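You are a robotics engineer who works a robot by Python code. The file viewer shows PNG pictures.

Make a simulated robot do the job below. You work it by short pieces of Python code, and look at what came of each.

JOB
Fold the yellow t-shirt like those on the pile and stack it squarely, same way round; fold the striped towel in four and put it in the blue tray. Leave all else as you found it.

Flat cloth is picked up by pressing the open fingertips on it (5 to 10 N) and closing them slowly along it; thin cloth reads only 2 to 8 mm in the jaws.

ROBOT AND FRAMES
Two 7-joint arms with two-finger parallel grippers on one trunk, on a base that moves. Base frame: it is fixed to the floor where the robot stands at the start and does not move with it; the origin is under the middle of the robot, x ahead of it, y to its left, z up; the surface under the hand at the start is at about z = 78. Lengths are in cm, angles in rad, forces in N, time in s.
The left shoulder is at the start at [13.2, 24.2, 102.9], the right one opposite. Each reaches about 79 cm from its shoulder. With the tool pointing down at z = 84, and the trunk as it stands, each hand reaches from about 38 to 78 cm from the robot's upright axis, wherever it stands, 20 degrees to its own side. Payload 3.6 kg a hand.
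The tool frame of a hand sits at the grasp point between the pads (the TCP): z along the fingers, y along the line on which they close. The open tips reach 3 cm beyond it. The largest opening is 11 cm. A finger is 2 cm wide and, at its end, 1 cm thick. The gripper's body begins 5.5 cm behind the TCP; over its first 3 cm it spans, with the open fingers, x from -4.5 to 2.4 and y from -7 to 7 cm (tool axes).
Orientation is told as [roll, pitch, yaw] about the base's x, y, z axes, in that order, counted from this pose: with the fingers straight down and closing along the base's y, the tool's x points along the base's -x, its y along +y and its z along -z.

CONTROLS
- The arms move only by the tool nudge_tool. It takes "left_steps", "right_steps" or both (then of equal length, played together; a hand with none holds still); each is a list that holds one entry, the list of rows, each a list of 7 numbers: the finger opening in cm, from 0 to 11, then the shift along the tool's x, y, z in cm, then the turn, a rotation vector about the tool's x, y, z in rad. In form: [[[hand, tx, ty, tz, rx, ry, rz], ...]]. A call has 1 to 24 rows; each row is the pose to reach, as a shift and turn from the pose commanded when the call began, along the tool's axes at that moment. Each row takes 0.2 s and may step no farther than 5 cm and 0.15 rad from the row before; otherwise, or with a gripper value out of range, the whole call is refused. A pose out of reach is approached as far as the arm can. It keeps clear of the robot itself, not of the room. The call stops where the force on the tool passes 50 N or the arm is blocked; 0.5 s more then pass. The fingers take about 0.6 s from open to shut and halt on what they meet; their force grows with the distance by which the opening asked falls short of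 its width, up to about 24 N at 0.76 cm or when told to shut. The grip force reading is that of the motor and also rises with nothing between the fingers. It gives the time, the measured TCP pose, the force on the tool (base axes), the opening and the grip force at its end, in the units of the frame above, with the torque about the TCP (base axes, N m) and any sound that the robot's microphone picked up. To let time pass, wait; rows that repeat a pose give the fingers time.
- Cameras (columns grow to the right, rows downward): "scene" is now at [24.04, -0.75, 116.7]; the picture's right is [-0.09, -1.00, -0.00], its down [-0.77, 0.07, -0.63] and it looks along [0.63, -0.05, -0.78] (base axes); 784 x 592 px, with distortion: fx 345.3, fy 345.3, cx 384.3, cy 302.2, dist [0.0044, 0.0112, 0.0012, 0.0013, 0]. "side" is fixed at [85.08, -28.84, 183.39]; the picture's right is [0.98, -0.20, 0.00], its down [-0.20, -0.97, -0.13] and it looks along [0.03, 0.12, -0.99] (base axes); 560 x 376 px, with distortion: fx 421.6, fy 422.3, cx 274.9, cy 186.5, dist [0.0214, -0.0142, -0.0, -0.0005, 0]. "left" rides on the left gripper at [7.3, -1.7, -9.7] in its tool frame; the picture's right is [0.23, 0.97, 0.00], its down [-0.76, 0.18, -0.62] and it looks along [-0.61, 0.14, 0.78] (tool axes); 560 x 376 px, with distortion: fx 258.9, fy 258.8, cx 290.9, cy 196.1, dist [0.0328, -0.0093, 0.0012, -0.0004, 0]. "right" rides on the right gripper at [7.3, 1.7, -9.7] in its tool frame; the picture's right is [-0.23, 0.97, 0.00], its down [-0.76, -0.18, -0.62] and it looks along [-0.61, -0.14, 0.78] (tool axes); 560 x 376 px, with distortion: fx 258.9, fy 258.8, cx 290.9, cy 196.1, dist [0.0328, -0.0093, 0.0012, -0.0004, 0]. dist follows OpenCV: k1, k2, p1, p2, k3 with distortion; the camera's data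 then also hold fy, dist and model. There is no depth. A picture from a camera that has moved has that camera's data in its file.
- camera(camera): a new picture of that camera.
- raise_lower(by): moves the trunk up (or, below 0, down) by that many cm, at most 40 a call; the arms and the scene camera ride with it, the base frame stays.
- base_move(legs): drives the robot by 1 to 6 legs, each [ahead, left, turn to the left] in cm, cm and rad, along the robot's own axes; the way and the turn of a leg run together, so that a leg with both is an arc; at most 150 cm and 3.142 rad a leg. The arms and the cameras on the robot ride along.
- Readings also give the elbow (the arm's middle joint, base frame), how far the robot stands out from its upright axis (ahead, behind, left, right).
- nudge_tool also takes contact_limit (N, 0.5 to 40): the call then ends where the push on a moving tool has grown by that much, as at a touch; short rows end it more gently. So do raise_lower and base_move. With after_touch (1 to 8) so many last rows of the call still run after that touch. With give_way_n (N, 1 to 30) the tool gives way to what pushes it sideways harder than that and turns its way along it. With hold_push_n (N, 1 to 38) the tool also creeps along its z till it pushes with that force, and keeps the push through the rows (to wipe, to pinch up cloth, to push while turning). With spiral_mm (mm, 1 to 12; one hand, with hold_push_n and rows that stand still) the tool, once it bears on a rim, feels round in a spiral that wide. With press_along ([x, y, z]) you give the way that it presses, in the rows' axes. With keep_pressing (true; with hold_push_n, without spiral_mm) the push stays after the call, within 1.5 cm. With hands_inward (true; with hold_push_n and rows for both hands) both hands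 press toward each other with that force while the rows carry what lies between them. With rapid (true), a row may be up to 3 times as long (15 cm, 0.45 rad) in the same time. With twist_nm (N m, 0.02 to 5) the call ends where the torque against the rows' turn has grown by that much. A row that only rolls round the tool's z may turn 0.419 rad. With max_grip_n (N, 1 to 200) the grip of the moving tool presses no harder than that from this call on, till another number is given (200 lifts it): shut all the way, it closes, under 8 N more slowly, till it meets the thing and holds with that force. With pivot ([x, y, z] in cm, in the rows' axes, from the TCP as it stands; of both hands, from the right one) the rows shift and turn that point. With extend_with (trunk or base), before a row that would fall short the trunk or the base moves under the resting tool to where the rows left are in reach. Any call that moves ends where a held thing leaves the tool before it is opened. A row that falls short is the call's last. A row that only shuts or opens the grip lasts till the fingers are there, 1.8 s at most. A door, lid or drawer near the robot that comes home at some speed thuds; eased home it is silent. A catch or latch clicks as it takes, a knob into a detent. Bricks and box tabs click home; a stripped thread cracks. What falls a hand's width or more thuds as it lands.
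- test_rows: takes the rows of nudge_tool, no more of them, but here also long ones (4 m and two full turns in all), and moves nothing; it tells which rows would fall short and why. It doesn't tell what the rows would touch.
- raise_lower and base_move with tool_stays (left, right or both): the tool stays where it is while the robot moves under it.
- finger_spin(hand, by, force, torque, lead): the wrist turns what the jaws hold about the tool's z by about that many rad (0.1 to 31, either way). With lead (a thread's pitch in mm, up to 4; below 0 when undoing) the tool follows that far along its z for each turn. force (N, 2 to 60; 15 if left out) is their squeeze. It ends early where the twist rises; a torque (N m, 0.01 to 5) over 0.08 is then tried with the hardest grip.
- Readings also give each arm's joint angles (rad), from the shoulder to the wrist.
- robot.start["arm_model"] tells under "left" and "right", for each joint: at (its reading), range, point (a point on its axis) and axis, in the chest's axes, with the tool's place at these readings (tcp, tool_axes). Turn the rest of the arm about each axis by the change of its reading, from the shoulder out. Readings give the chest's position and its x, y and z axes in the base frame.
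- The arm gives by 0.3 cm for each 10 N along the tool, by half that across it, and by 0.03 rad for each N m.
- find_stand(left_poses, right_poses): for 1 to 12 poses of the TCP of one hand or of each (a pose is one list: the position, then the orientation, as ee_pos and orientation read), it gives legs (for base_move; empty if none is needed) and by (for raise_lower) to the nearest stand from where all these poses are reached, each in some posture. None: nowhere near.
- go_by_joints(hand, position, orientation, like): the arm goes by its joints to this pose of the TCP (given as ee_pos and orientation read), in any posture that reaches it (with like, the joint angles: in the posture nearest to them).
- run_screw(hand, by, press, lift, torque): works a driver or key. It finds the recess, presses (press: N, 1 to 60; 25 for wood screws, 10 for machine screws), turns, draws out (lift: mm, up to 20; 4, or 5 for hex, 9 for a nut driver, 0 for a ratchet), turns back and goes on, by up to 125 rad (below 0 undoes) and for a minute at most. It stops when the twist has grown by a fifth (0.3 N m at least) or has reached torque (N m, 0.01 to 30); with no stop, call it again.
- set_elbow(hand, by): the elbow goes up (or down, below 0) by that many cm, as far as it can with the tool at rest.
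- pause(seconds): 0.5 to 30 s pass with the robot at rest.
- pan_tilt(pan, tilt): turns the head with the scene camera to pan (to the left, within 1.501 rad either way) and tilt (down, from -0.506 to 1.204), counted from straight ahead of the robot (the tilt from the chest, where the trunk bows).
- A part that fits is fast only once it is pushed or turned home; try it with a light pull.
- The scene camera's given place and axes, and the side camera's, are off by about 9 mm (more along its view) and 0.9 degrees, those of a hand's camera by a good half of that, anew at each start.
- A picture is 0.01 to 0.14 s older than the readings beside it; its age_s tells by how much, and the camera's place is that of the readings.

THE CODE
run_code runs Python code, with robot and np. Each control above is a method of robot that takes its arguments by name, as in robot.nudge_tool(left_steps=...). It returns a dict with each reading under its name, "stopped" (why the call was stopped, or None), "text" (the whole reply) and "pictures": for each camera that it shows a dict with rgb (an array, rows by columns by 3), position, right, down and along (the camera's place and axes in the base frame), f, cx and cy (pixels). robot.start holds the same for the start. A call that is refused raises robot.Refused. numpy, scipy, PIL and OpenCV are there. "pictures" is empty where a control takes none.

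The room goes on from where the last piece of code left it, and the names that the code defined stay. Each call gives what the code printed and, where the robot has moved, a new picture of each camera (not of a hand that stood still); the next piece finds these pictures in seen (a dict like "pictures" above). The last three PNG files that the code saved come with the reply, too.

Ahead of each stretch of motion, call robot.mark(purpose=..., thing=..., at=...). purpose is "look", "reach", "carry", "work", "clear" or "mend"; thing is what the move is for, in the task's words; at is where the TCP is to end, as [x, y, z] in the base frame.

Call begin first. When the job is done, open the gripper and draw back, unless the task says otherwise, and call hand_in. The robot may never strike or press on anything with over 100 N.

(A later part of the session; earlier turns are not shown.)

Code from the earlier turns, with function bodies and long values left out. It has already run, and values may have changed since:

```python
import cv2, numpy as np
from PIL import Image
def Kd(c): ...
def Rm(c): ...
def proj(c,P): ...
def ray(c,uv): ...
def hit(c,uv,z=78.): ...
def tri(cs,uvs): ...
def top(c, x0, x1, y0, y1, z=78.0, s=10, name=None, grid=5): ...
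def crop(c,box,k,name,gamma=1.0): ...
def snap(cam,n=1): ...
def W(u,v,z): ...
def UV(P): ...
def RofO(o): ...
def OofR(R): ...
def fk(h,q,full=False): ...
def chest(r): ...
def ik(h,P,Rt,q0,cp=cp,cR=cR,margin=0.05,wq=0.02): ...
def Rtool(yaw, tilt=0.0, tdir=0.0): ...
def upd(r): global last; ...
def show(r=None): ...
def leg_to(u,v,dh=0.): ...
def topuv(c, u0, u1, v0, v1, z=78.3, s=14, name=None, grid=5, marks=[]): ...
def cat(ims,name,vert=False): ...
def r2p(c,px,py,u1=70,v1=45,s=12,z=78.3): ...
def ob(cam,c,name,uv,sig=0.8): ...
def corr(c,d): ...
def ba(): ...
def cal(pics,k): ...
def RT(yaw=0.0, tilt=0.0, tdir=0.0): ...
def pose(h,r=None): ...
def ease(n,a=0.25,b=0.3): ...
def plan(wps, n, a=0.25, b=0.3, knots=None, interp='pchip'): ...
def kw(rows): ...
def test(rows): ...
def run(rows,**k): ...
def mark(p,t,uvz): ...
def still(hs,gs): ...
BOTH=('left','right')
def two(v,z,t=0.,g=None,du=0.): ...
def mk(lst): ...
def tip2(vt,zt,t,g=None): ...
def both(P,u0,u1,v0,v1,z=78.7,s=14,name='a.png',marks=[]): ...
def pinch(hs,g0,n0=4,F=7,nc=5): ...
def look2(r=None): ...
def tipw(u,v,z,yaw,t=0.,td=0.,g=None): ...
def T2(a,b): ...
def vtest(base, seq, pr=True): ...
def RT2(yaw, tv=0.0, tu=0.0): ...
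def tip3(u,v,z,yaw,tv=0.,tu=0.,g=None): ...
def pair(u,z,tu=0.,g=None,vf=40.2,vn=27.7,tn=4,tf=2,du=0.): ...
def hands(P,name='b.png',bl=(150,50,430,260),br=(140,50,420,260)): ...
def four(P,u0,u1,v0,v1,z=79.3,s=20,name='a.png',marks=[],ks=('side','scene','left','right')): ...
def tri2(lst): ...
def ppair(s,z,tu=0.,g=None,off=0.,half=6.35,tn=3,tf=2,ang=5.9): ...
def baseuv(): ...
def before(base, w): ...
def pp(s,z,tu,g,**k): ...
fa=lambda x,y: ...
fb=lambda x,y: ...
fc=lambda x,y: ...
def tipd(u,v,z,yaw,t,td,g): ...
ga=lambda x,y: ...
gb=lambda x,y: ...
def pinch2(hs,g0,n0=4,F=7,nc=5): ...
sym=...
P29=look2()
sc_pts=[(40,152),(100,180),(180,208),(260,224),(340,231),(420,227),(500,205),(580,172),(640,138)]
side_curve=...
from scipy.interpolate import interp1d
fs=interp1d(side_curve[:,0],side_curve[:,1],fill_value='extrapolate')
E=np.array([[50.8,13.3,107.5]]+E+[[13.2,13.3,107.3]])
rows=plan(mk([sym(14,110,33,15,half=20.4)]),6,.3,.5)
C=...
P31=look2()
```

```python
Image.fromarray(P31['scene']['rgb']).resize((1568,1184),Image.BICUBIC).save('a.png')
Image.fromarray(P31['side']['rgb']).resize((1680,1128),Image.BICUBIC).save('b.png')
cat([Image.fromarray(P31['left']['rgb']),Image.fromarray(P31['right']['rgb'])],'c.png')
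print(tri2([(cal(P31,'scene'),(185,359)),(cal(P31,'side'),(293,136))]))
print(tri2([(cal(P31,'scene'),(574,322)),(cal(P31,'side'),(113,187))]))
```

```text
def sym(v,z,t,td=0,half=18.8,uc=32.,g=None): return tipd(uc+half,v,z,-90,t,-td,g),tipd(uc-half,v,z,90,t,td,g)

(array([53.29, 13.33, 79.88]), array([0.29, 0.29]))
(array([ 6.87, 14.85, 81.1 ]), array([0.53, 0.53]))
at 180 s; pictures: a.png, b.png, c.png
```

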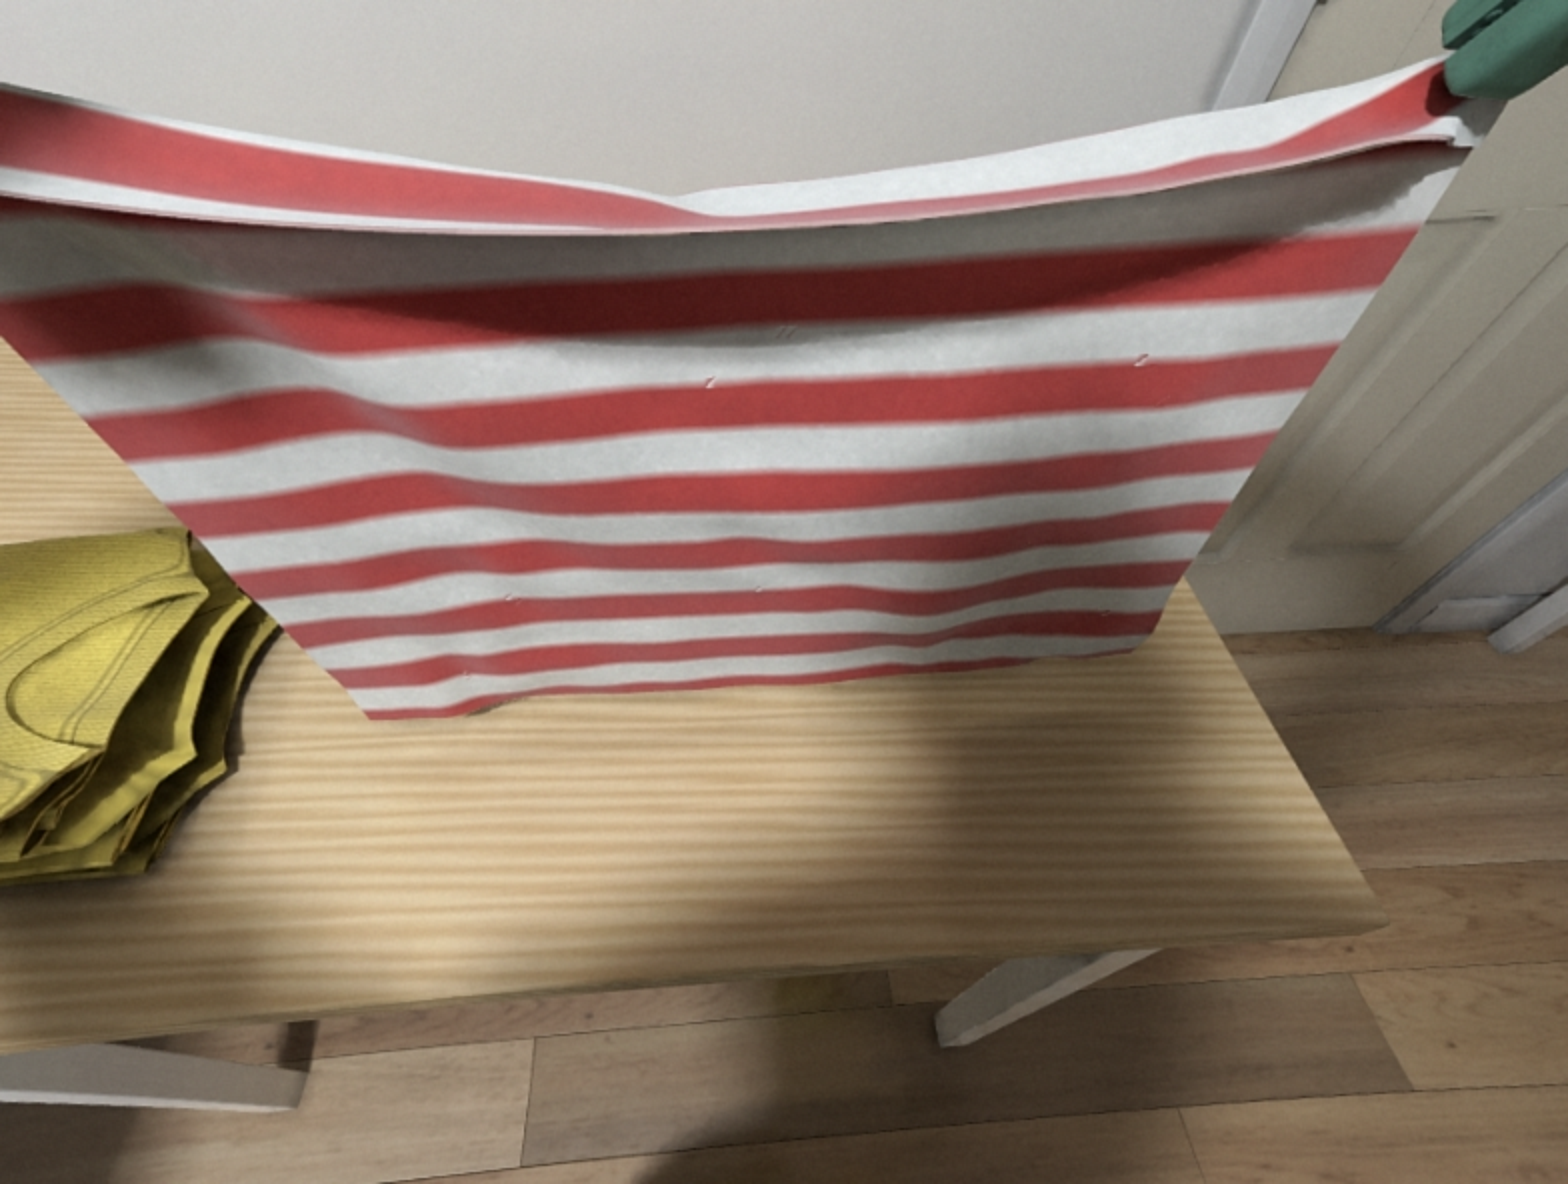

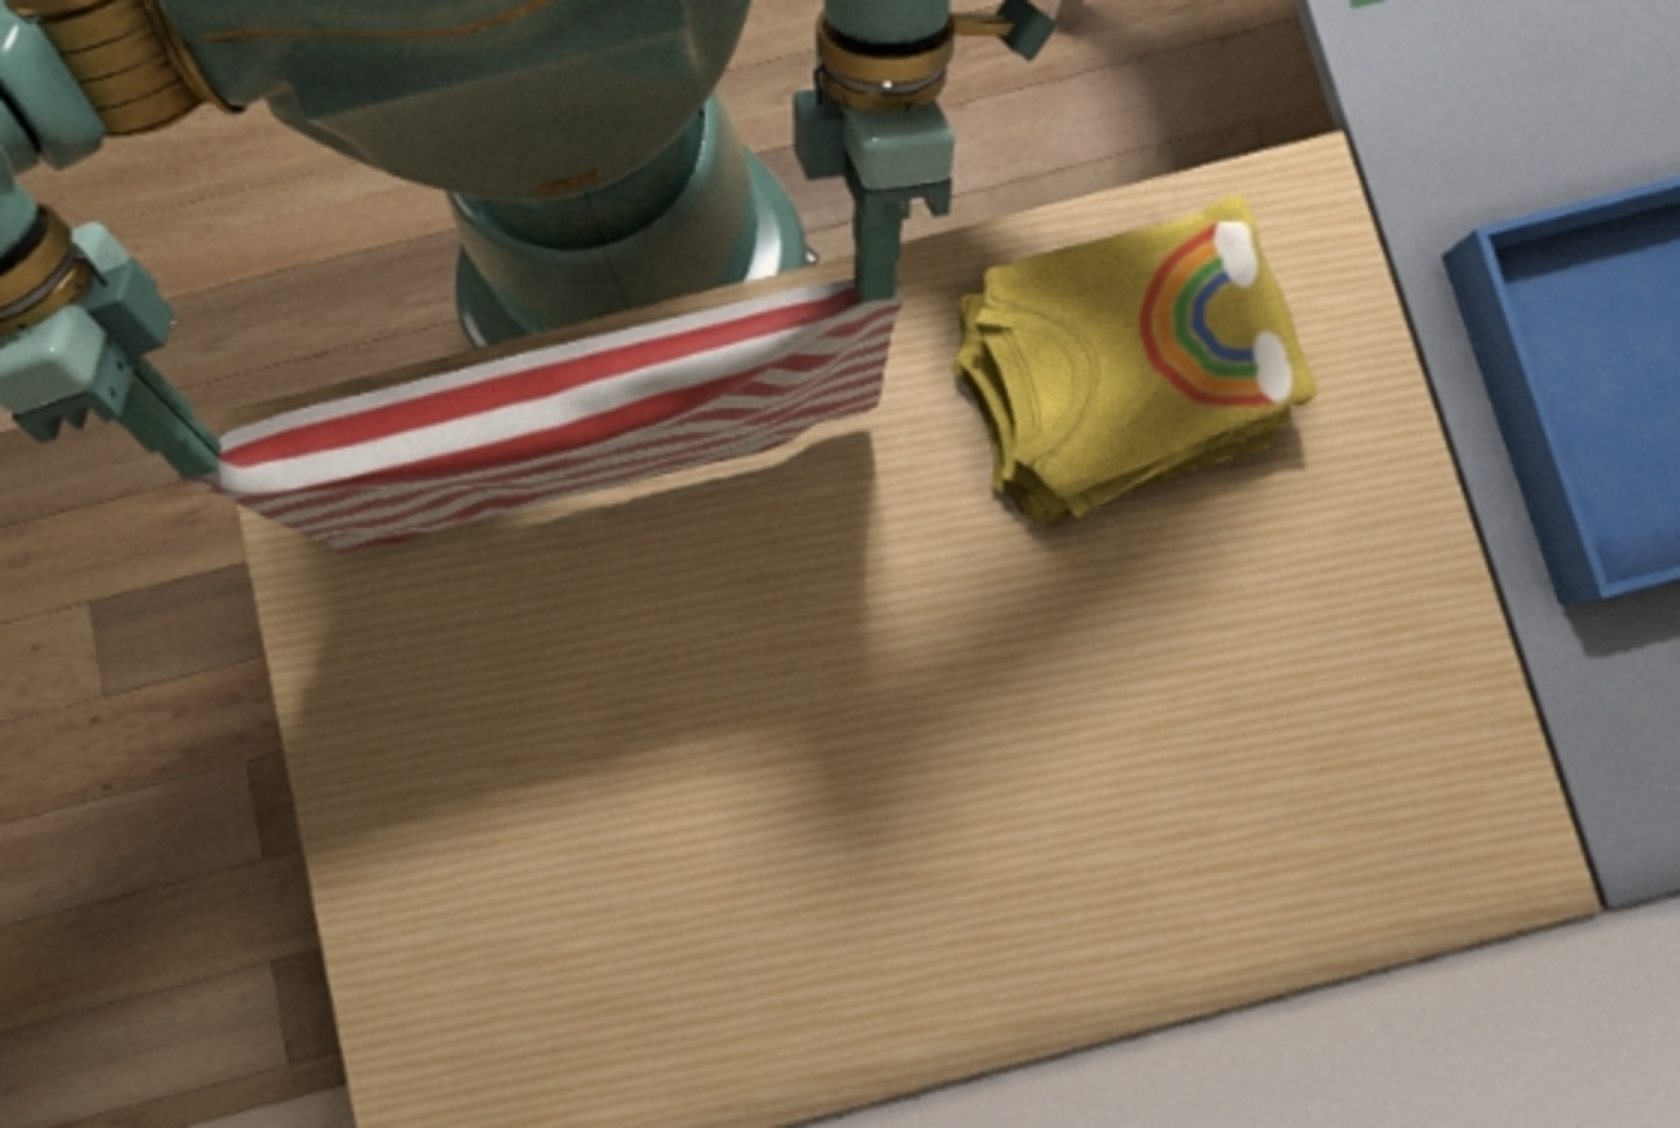

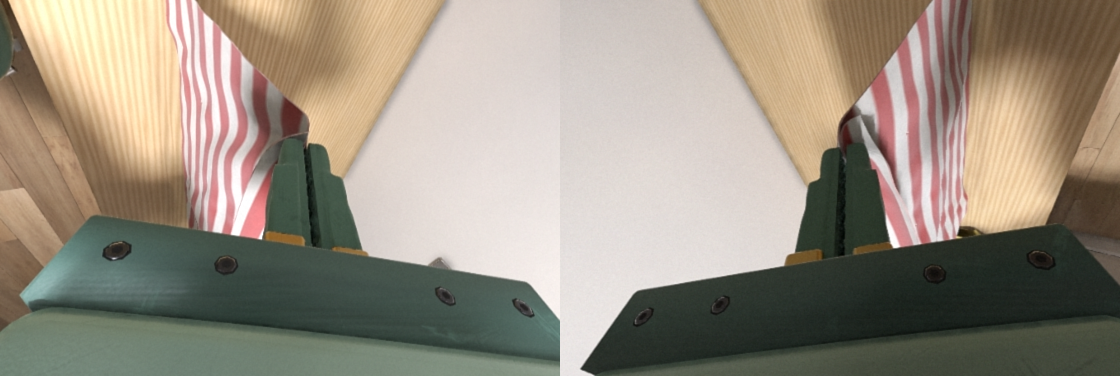

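```python
w=[sym(18.8,108,30,13,half=20.5,uc=30.8),sym(26,104.5,26,10,half=20.6,uc=29.4),sym(33,98,21,7,half=20.6,uc=29),sym(37.5,91.8,15,5,half=20.6,uc=29)]
rows=plan(mk(w),16)
t=test(rows)
if 'every' in t:
    mark('work','fold the striped towel in half',w[-1][0][0])
    run(rows); show()
    P32=look2(); both(P32,-3,65,0,50,z=78.4,s=14)
    Image.fromarray(P32['scene']['rgb']).resize((1568,1184),Image.BICUBIC).save('b.png')
```

```text
every row is in reach
["left joints allow a turn about the tool's z of: [2.967, -3.665]", "right joints allow a turn about the tool's z of: [3.665, -3.142]"]
t 183.5 stopped: None
  left uvz [49.66 36.85 94.72] o [0.264, -0.017, -3.091] F [-0.2, 0.1, -0.1] open 0.18 grip 23.9 q [1.983, 0.466, -1.381, 1.253, 2.051, -1.972, -0.161] elb [ 68.  10. 106.]
  right uvz [ 8.34 36.73 94.61] o [-0.262, -0.021, 0.059] F [0.7, 0.1, 0.1] open 0.21 grip 21.3 q [1.888, 0.599, -1.222, 1.302, 2.03, -2.082, -0.206] elb [ -7.   9. 104.]
  base uv [ 32.3 -31.8] hd 0.005 out [73.0, 30.0, 43.0, 47.0]
at 184 s; pictures: scene, right, left, side, a.png, b.png
```

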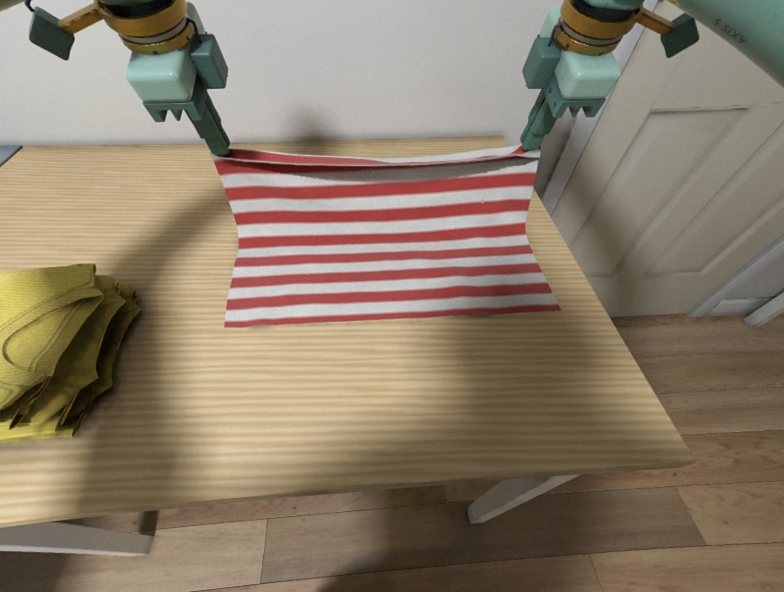

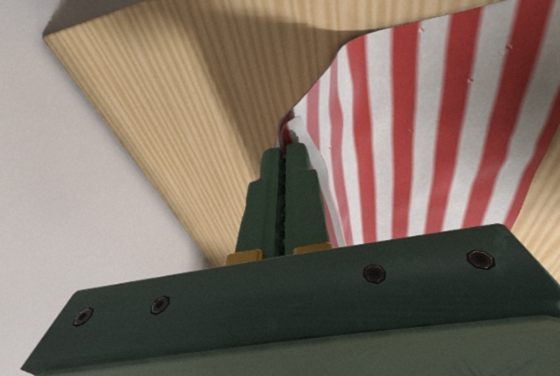

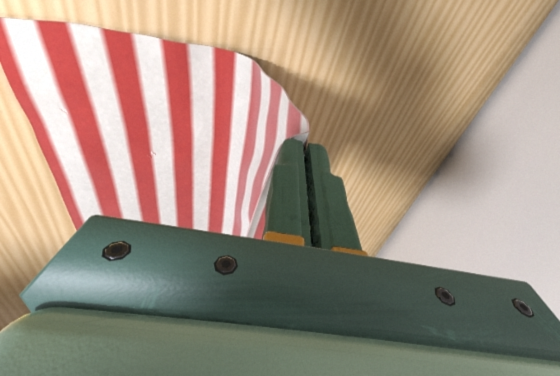

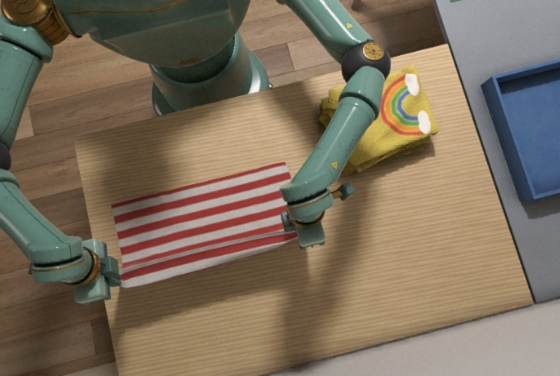

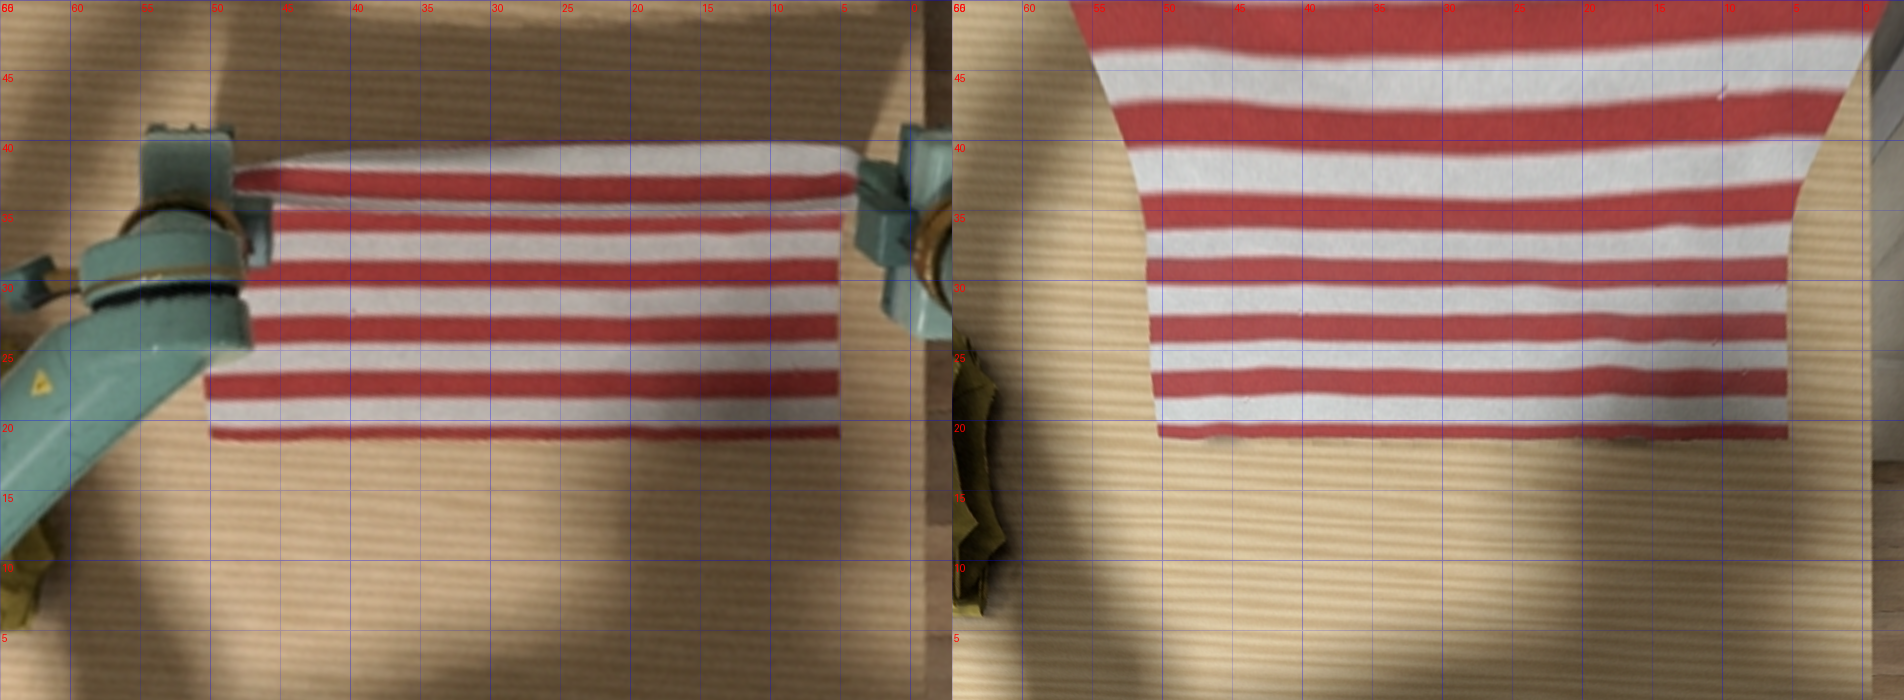

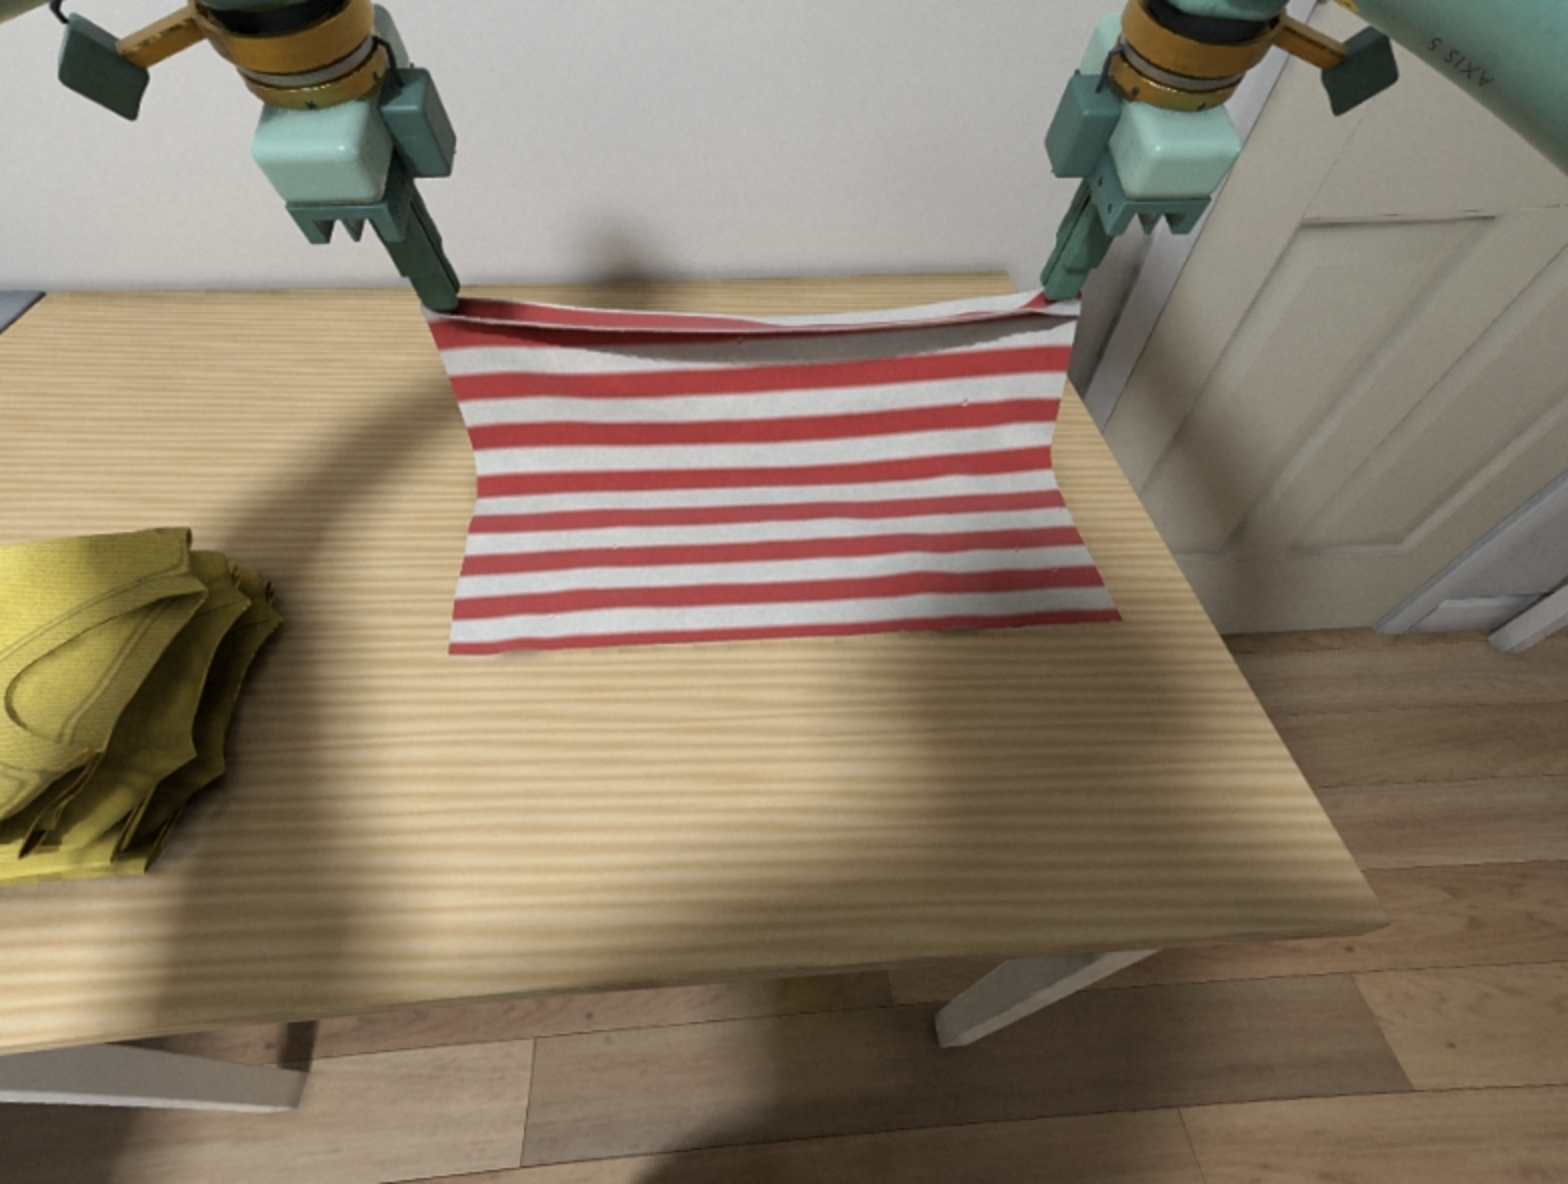

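```python
ims=[]
for k,box,kk in(('scene',(195,125,255,185),10),('scene',(500,125,560,185),10),('left',(255,95,345,185),7),('right',(245,85,335,175),7)):
    ims.append(Image.fromarray(P32[k]['rgb']).crop(box).resize((600,600),Image.BICUBIC))
I=Image.new('RGB',(1200,1200))
for i,m in enumerate(ims): I.paste(m,((i%2)*600,(i//2)*600))
I.save('a.png')
for h in BOTH:
    p,R=pose(h); tip=p+3*R[:,2]; print(h,UV(tip).round(2),proj(cal(P32,'scene'),tip).round(1),proj(cal(P32,h),tip).round(1))
```

```text
left [[49.61 37.64 91.82]] [[222.8 152. ]] [[295.9 158.9]]
right [[ 8.41 37.51 91.71]] [[526.1 144.7]] [[290.4 161.7]]
at 184 s; pictures: a.png
```

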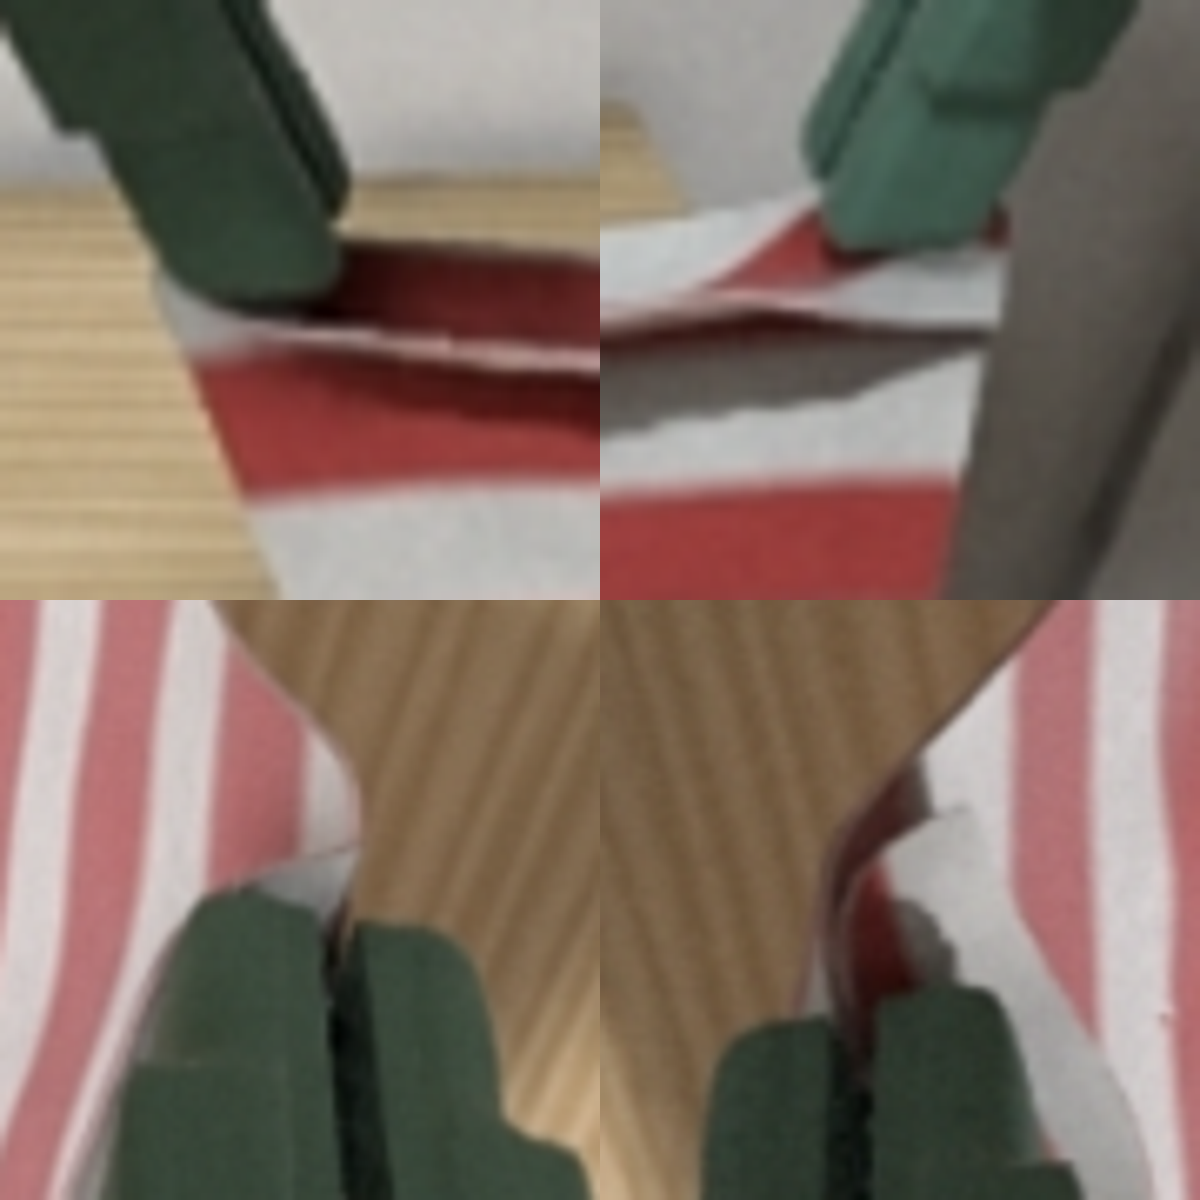

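```python
def lr(vl,vr,z,t,td,ul,ur,g=None,dz=0.35): return tipd(ul,vl,z,-90,t,-td,g),tipd(ur,vr,z+dz,90,t,td,g)
w=[lr(34.8,35.2,91.2,14,5,49.4,8.2,dz=0),lr(29.8,30.5,87.9,11,4,49.1,7.9,dz=0),lr(25.2,26.1,83.2,8,3,48.9,7.6,dz=0.1),lr(22.9,23.9,79.1,5,2,48.8,7.5)]
rows=plan(mk(w),12,b=0.4)
t=test(rows)
if 'every' in t:
    mark('work','fold the striped towel in half',w[-1][0][0])
    run(rows); show()
    P33=look2(); both(P33,-3,58,8,44,z=78.6,s=16)
    hands(P33)
```

```text
every row is in reach
["left joints allow a turn about the tool's z of: [3.665, -2.967]", "right joints allow a turn about the tool's z of: [3.142, -3.491]"]
t 186.6 stopped: None
  left uvz [48.78 22.67 82.18] o [0.086, -0.009, -3.082] F [0.1, -0.2, 1.6] open 0.18 grip 24.3 q [1.806, 0.696, -1.522, 1.862, 2.028, -1.871, 0.187] elb [ 74.   7. 101.]
  right uvz [ 7.47 23.6  82.53] o [-0.082, -0.003, 0.052] F [0.2, 0.3, 0.5] open 0.21 grip 21.5 q [1.651, 0.883, -1.306, 1.861, 2.047, -2.007, 0.047] elb [-14.   3.  98.]
  base uv [ 32.3 -31.8] hd 0.005 out [60.0, 30.0, 48.0, 54.0]
at 187 s; pictures: scene, right, left, side, a.png, b.png
```

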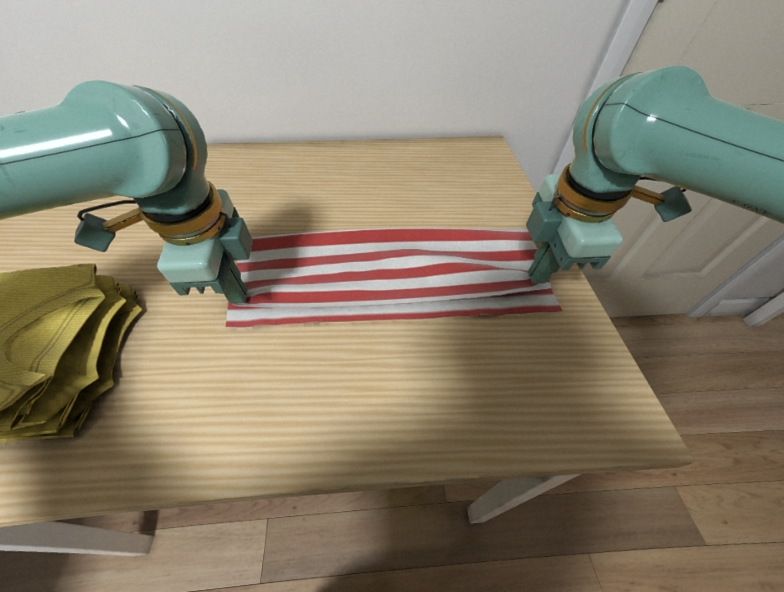

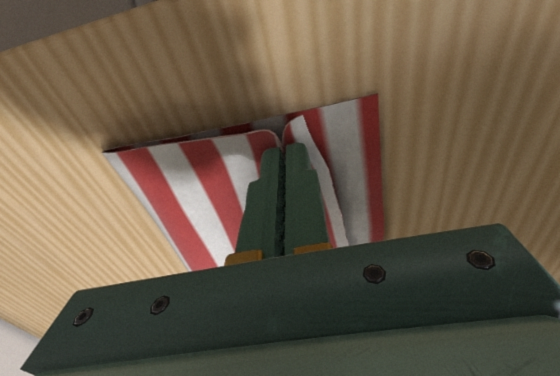

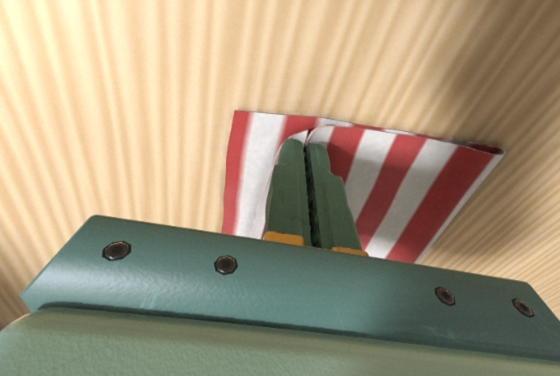

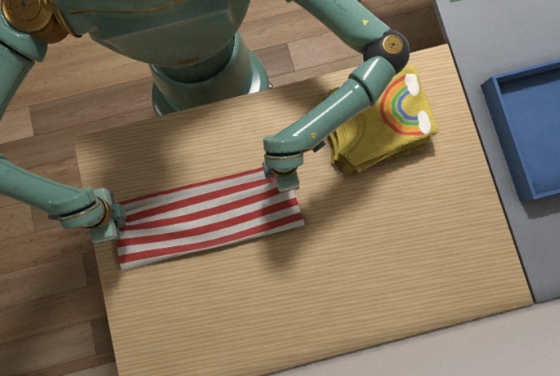

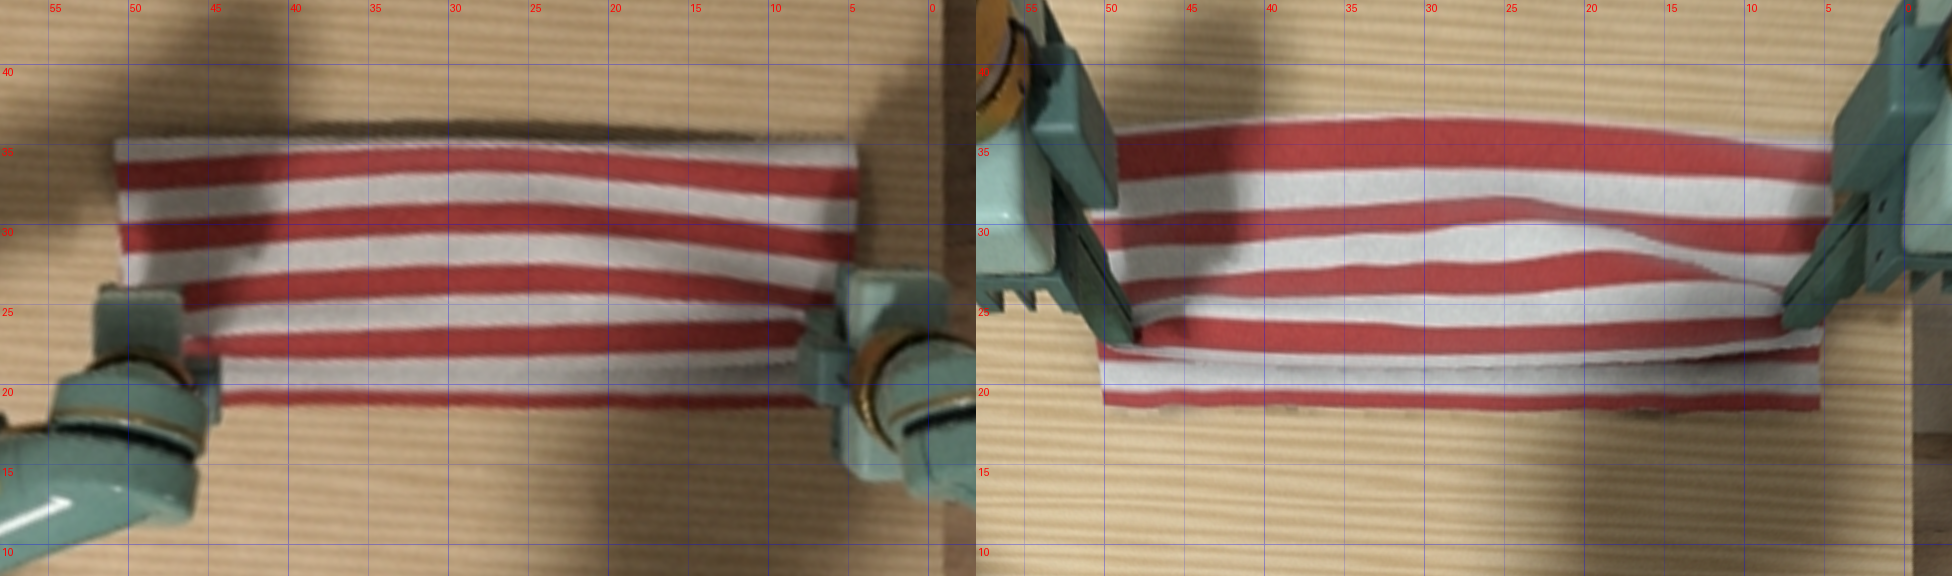

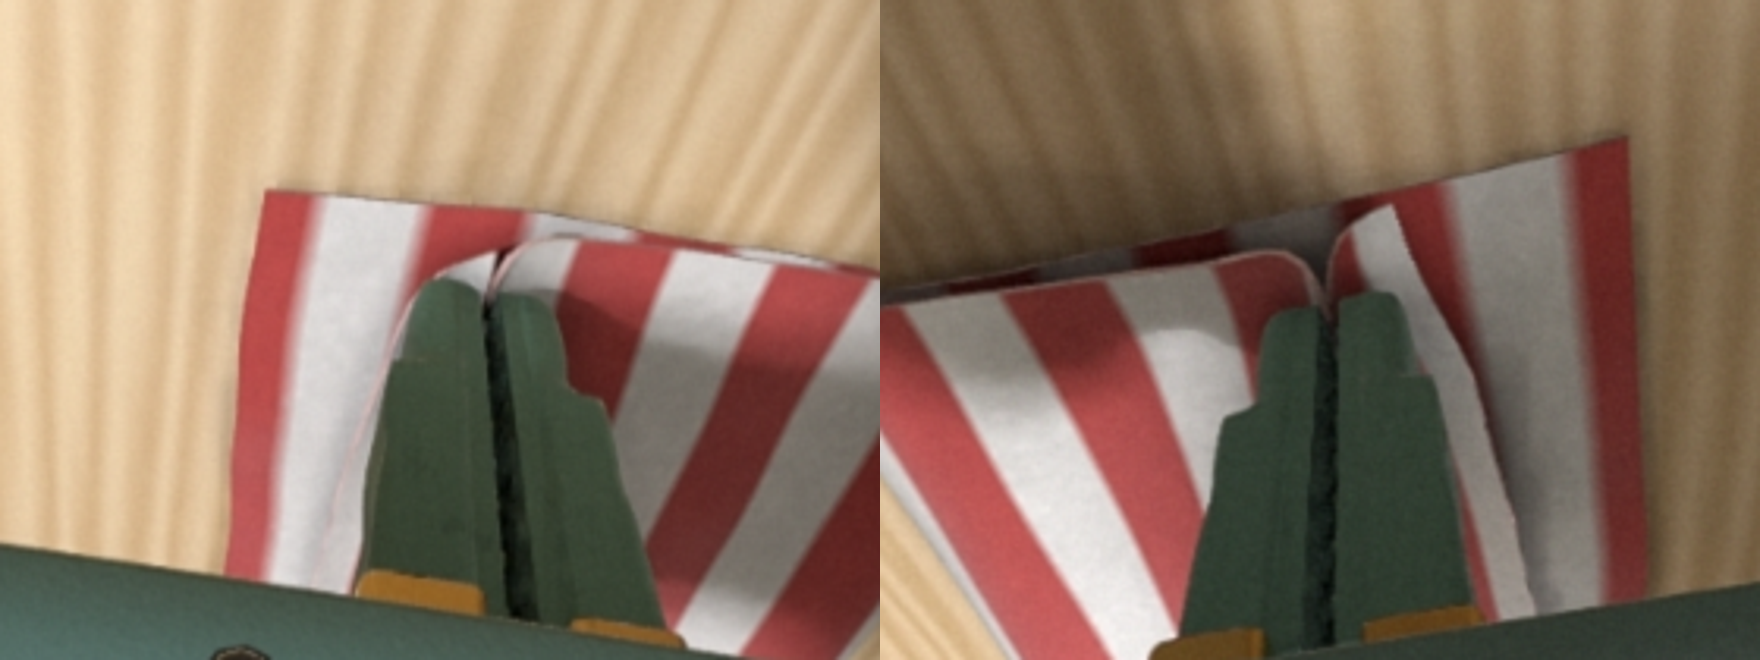

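```python
w=[lr(21.9,22.9,79.1,4,2,48.9,7.4,g=0),lr(21.8,22.8,79.1,3,2,48.9,7.4,g=1.6),lr(21.6,22.6,79.3,3,2,48.9,7.4,g=4.2),lr(21.4,22.4,82.5,3,2,48.9,7.4,g=4.6),lr(21.4,22.0,89,3,2,47.5,7.4,g=4.6)]
rows=plan(mk(w),12,a=0.1,b=0.2,knots=[0,0.2,0.38,0.56,0.74,1])
t=test(rows)
if 'every' in t:
    mark('clear','striped towel',w[-1][0][0])
    run(rows); show()
    P34=look2(); both(P34,-3,58,8,44,z=78.6,s=16)
    hands(P34)
```

```text
every row is in reach
["left joints allow a turn about the tool's z of: [3.84, -3.316]", "right joints allow a turn about the tool's z of: [3.316, -3.665]"]
t 189.5 stopped: None
  left uvz [47.46 21.2  91.89] o [0.054, 0.0, -3.087] F [-0.1, 0.4, -0.1] open 4.6 grip 0.0 q [2.066, 0.656, -1.538, 1.854, 2.365, -2.019, 0.297] elb [ 73.   7. 108.]
  right uvz [ 7.39 21.77 92.32] o [-0.054, 0.0, 0.061] F [0.1, 0.2, -0.4] open 4.62 grip 0.1 q [1.939, 0.899, -1.363, 1.88, 2.41, -2.204, 0.195] elb [-15.   3. 105.]
  base uv [ 32.3 -31.8] hd 0.005 out [59.0, 30.0, 47.0, 54.0]
at 189 s; pictures: scene, right, left, side, a.png, b.png
```

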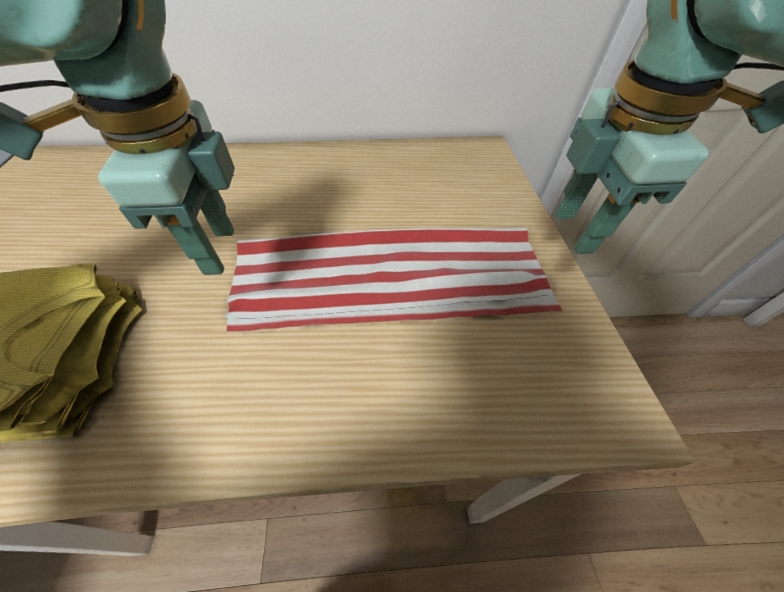

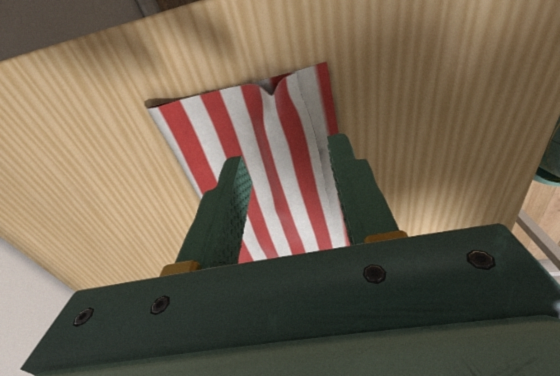

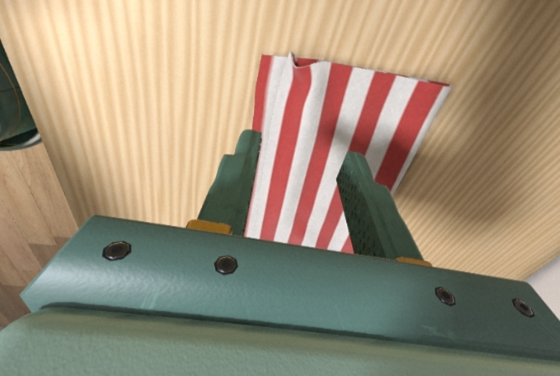

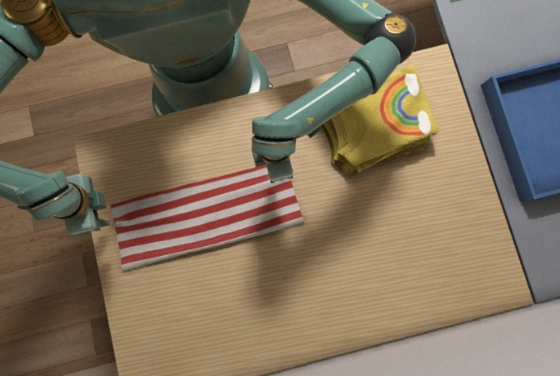

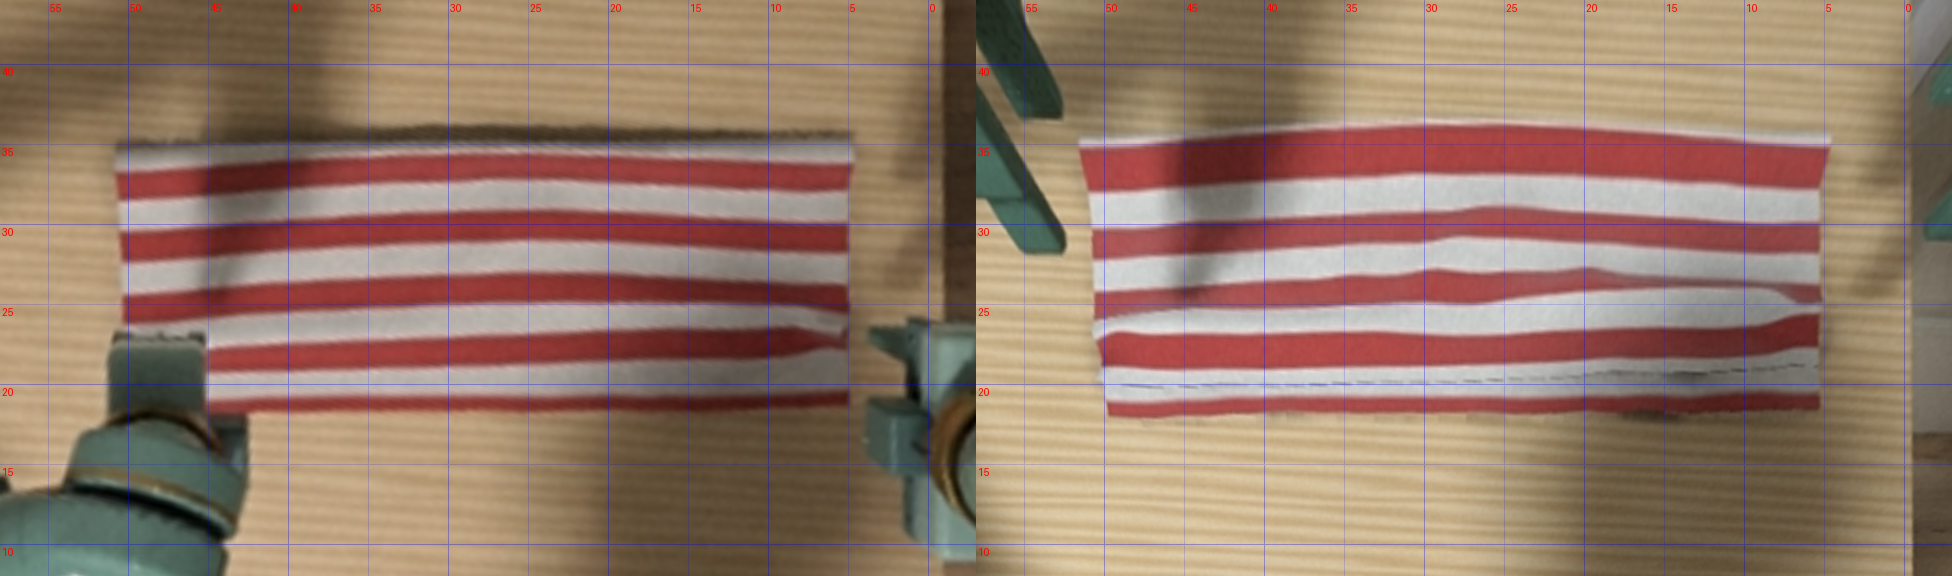

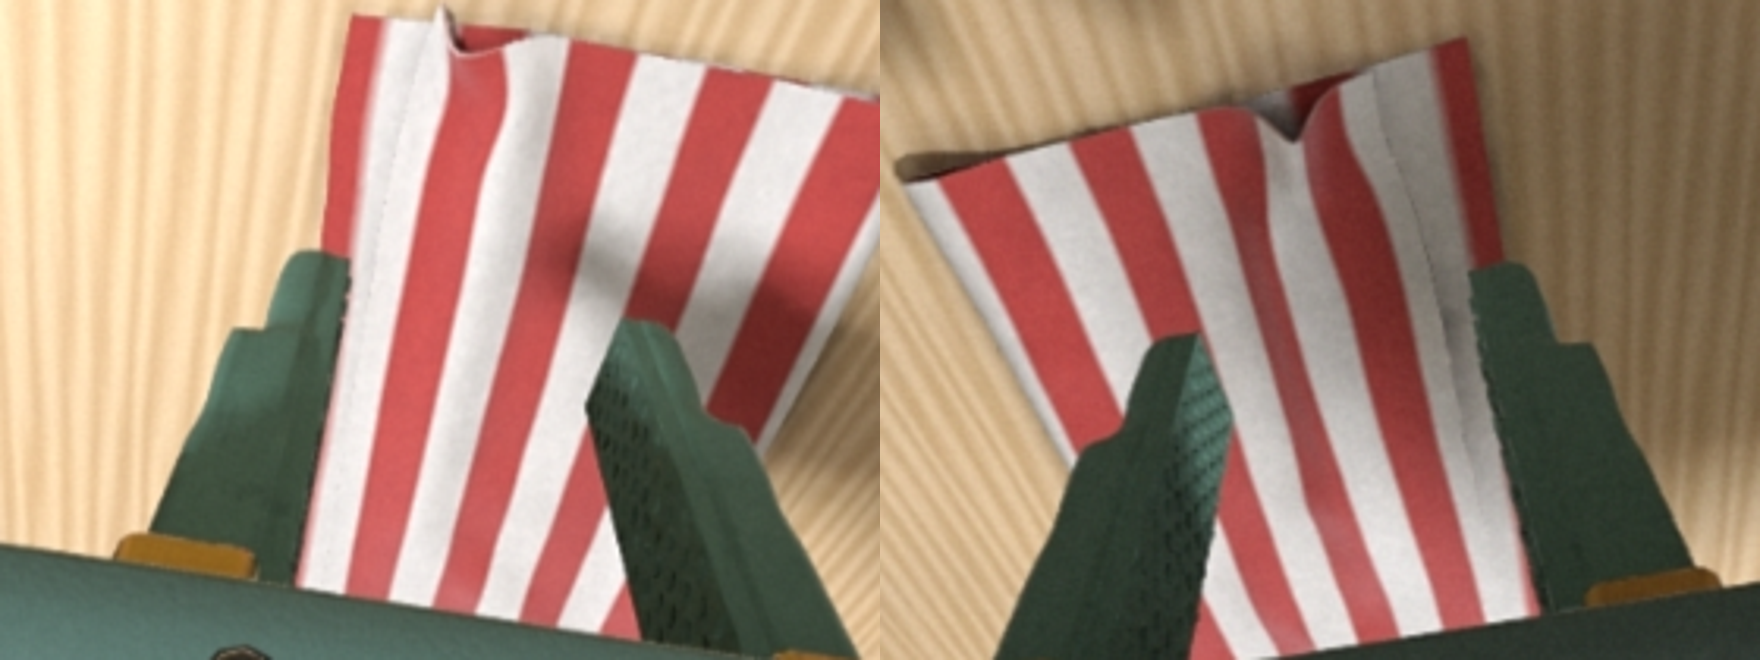

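```python
print(baseuv())
def pr2(u,z,tu=0.,g=None,vf=33.0,vn=22.0,tn=8,tf=0,dz=0.4): return tip3(u,vf,z,-180,tf,tu,g),tip3(u,vn,z+dz,0,tn,tu,g)
mid=lambda z:(tip3(39,30,z,-135,4,0,4.4),tip3(16,22,z,45,6,0,4.4))
for base in[(32.3,-31.8,0.3),(32.3,-31.8,-10),(32.3,-31.8,-18),(36,-30,-12)]:
    for vf,vn,tn,tf in[(33,22,8,0),(33,22,12,0)]:
        seq=mk([mid(90),pr2(27.7,86,0,4.4,vf,vn,tn,tf),pr2(27.7,78.3,0,4.4,vf,vn,tn,tf),pr2(27.7,90,0,0,vf,vn,tn,tf),pr2(27.7,102,0,0,vf,vn,tn+8,tf+8)])
        print(vf,vn,tn,tf,end=' '); vtest(base,seq)
```

```text
(np.float64(32.2886101209277), np.float64(-31.843848015884088), np.float64(0.27607715573262065))
33 22 8 0 (32.3, -31.8, 0.3) every row is in reach
33 22 12 0 (32.3, -31.8, 0.3) every row is in reach
33 22 8 0 (32.3, -31.8, -10) every row is in reach
33 22 12 0 (32.3, -31.8, -10) every row is in reach
33 22 8 0 (32.3, -31.8, -18) every row is in reach
33 22 12 0 (32.3, -31.8, -18) every row is in reach
33 22 8 0 (36, -30, -12) every row is in reach
33 22 12 0 (36, -30, -12) every row is in reach
at 189 s; pictures: scene, side
```

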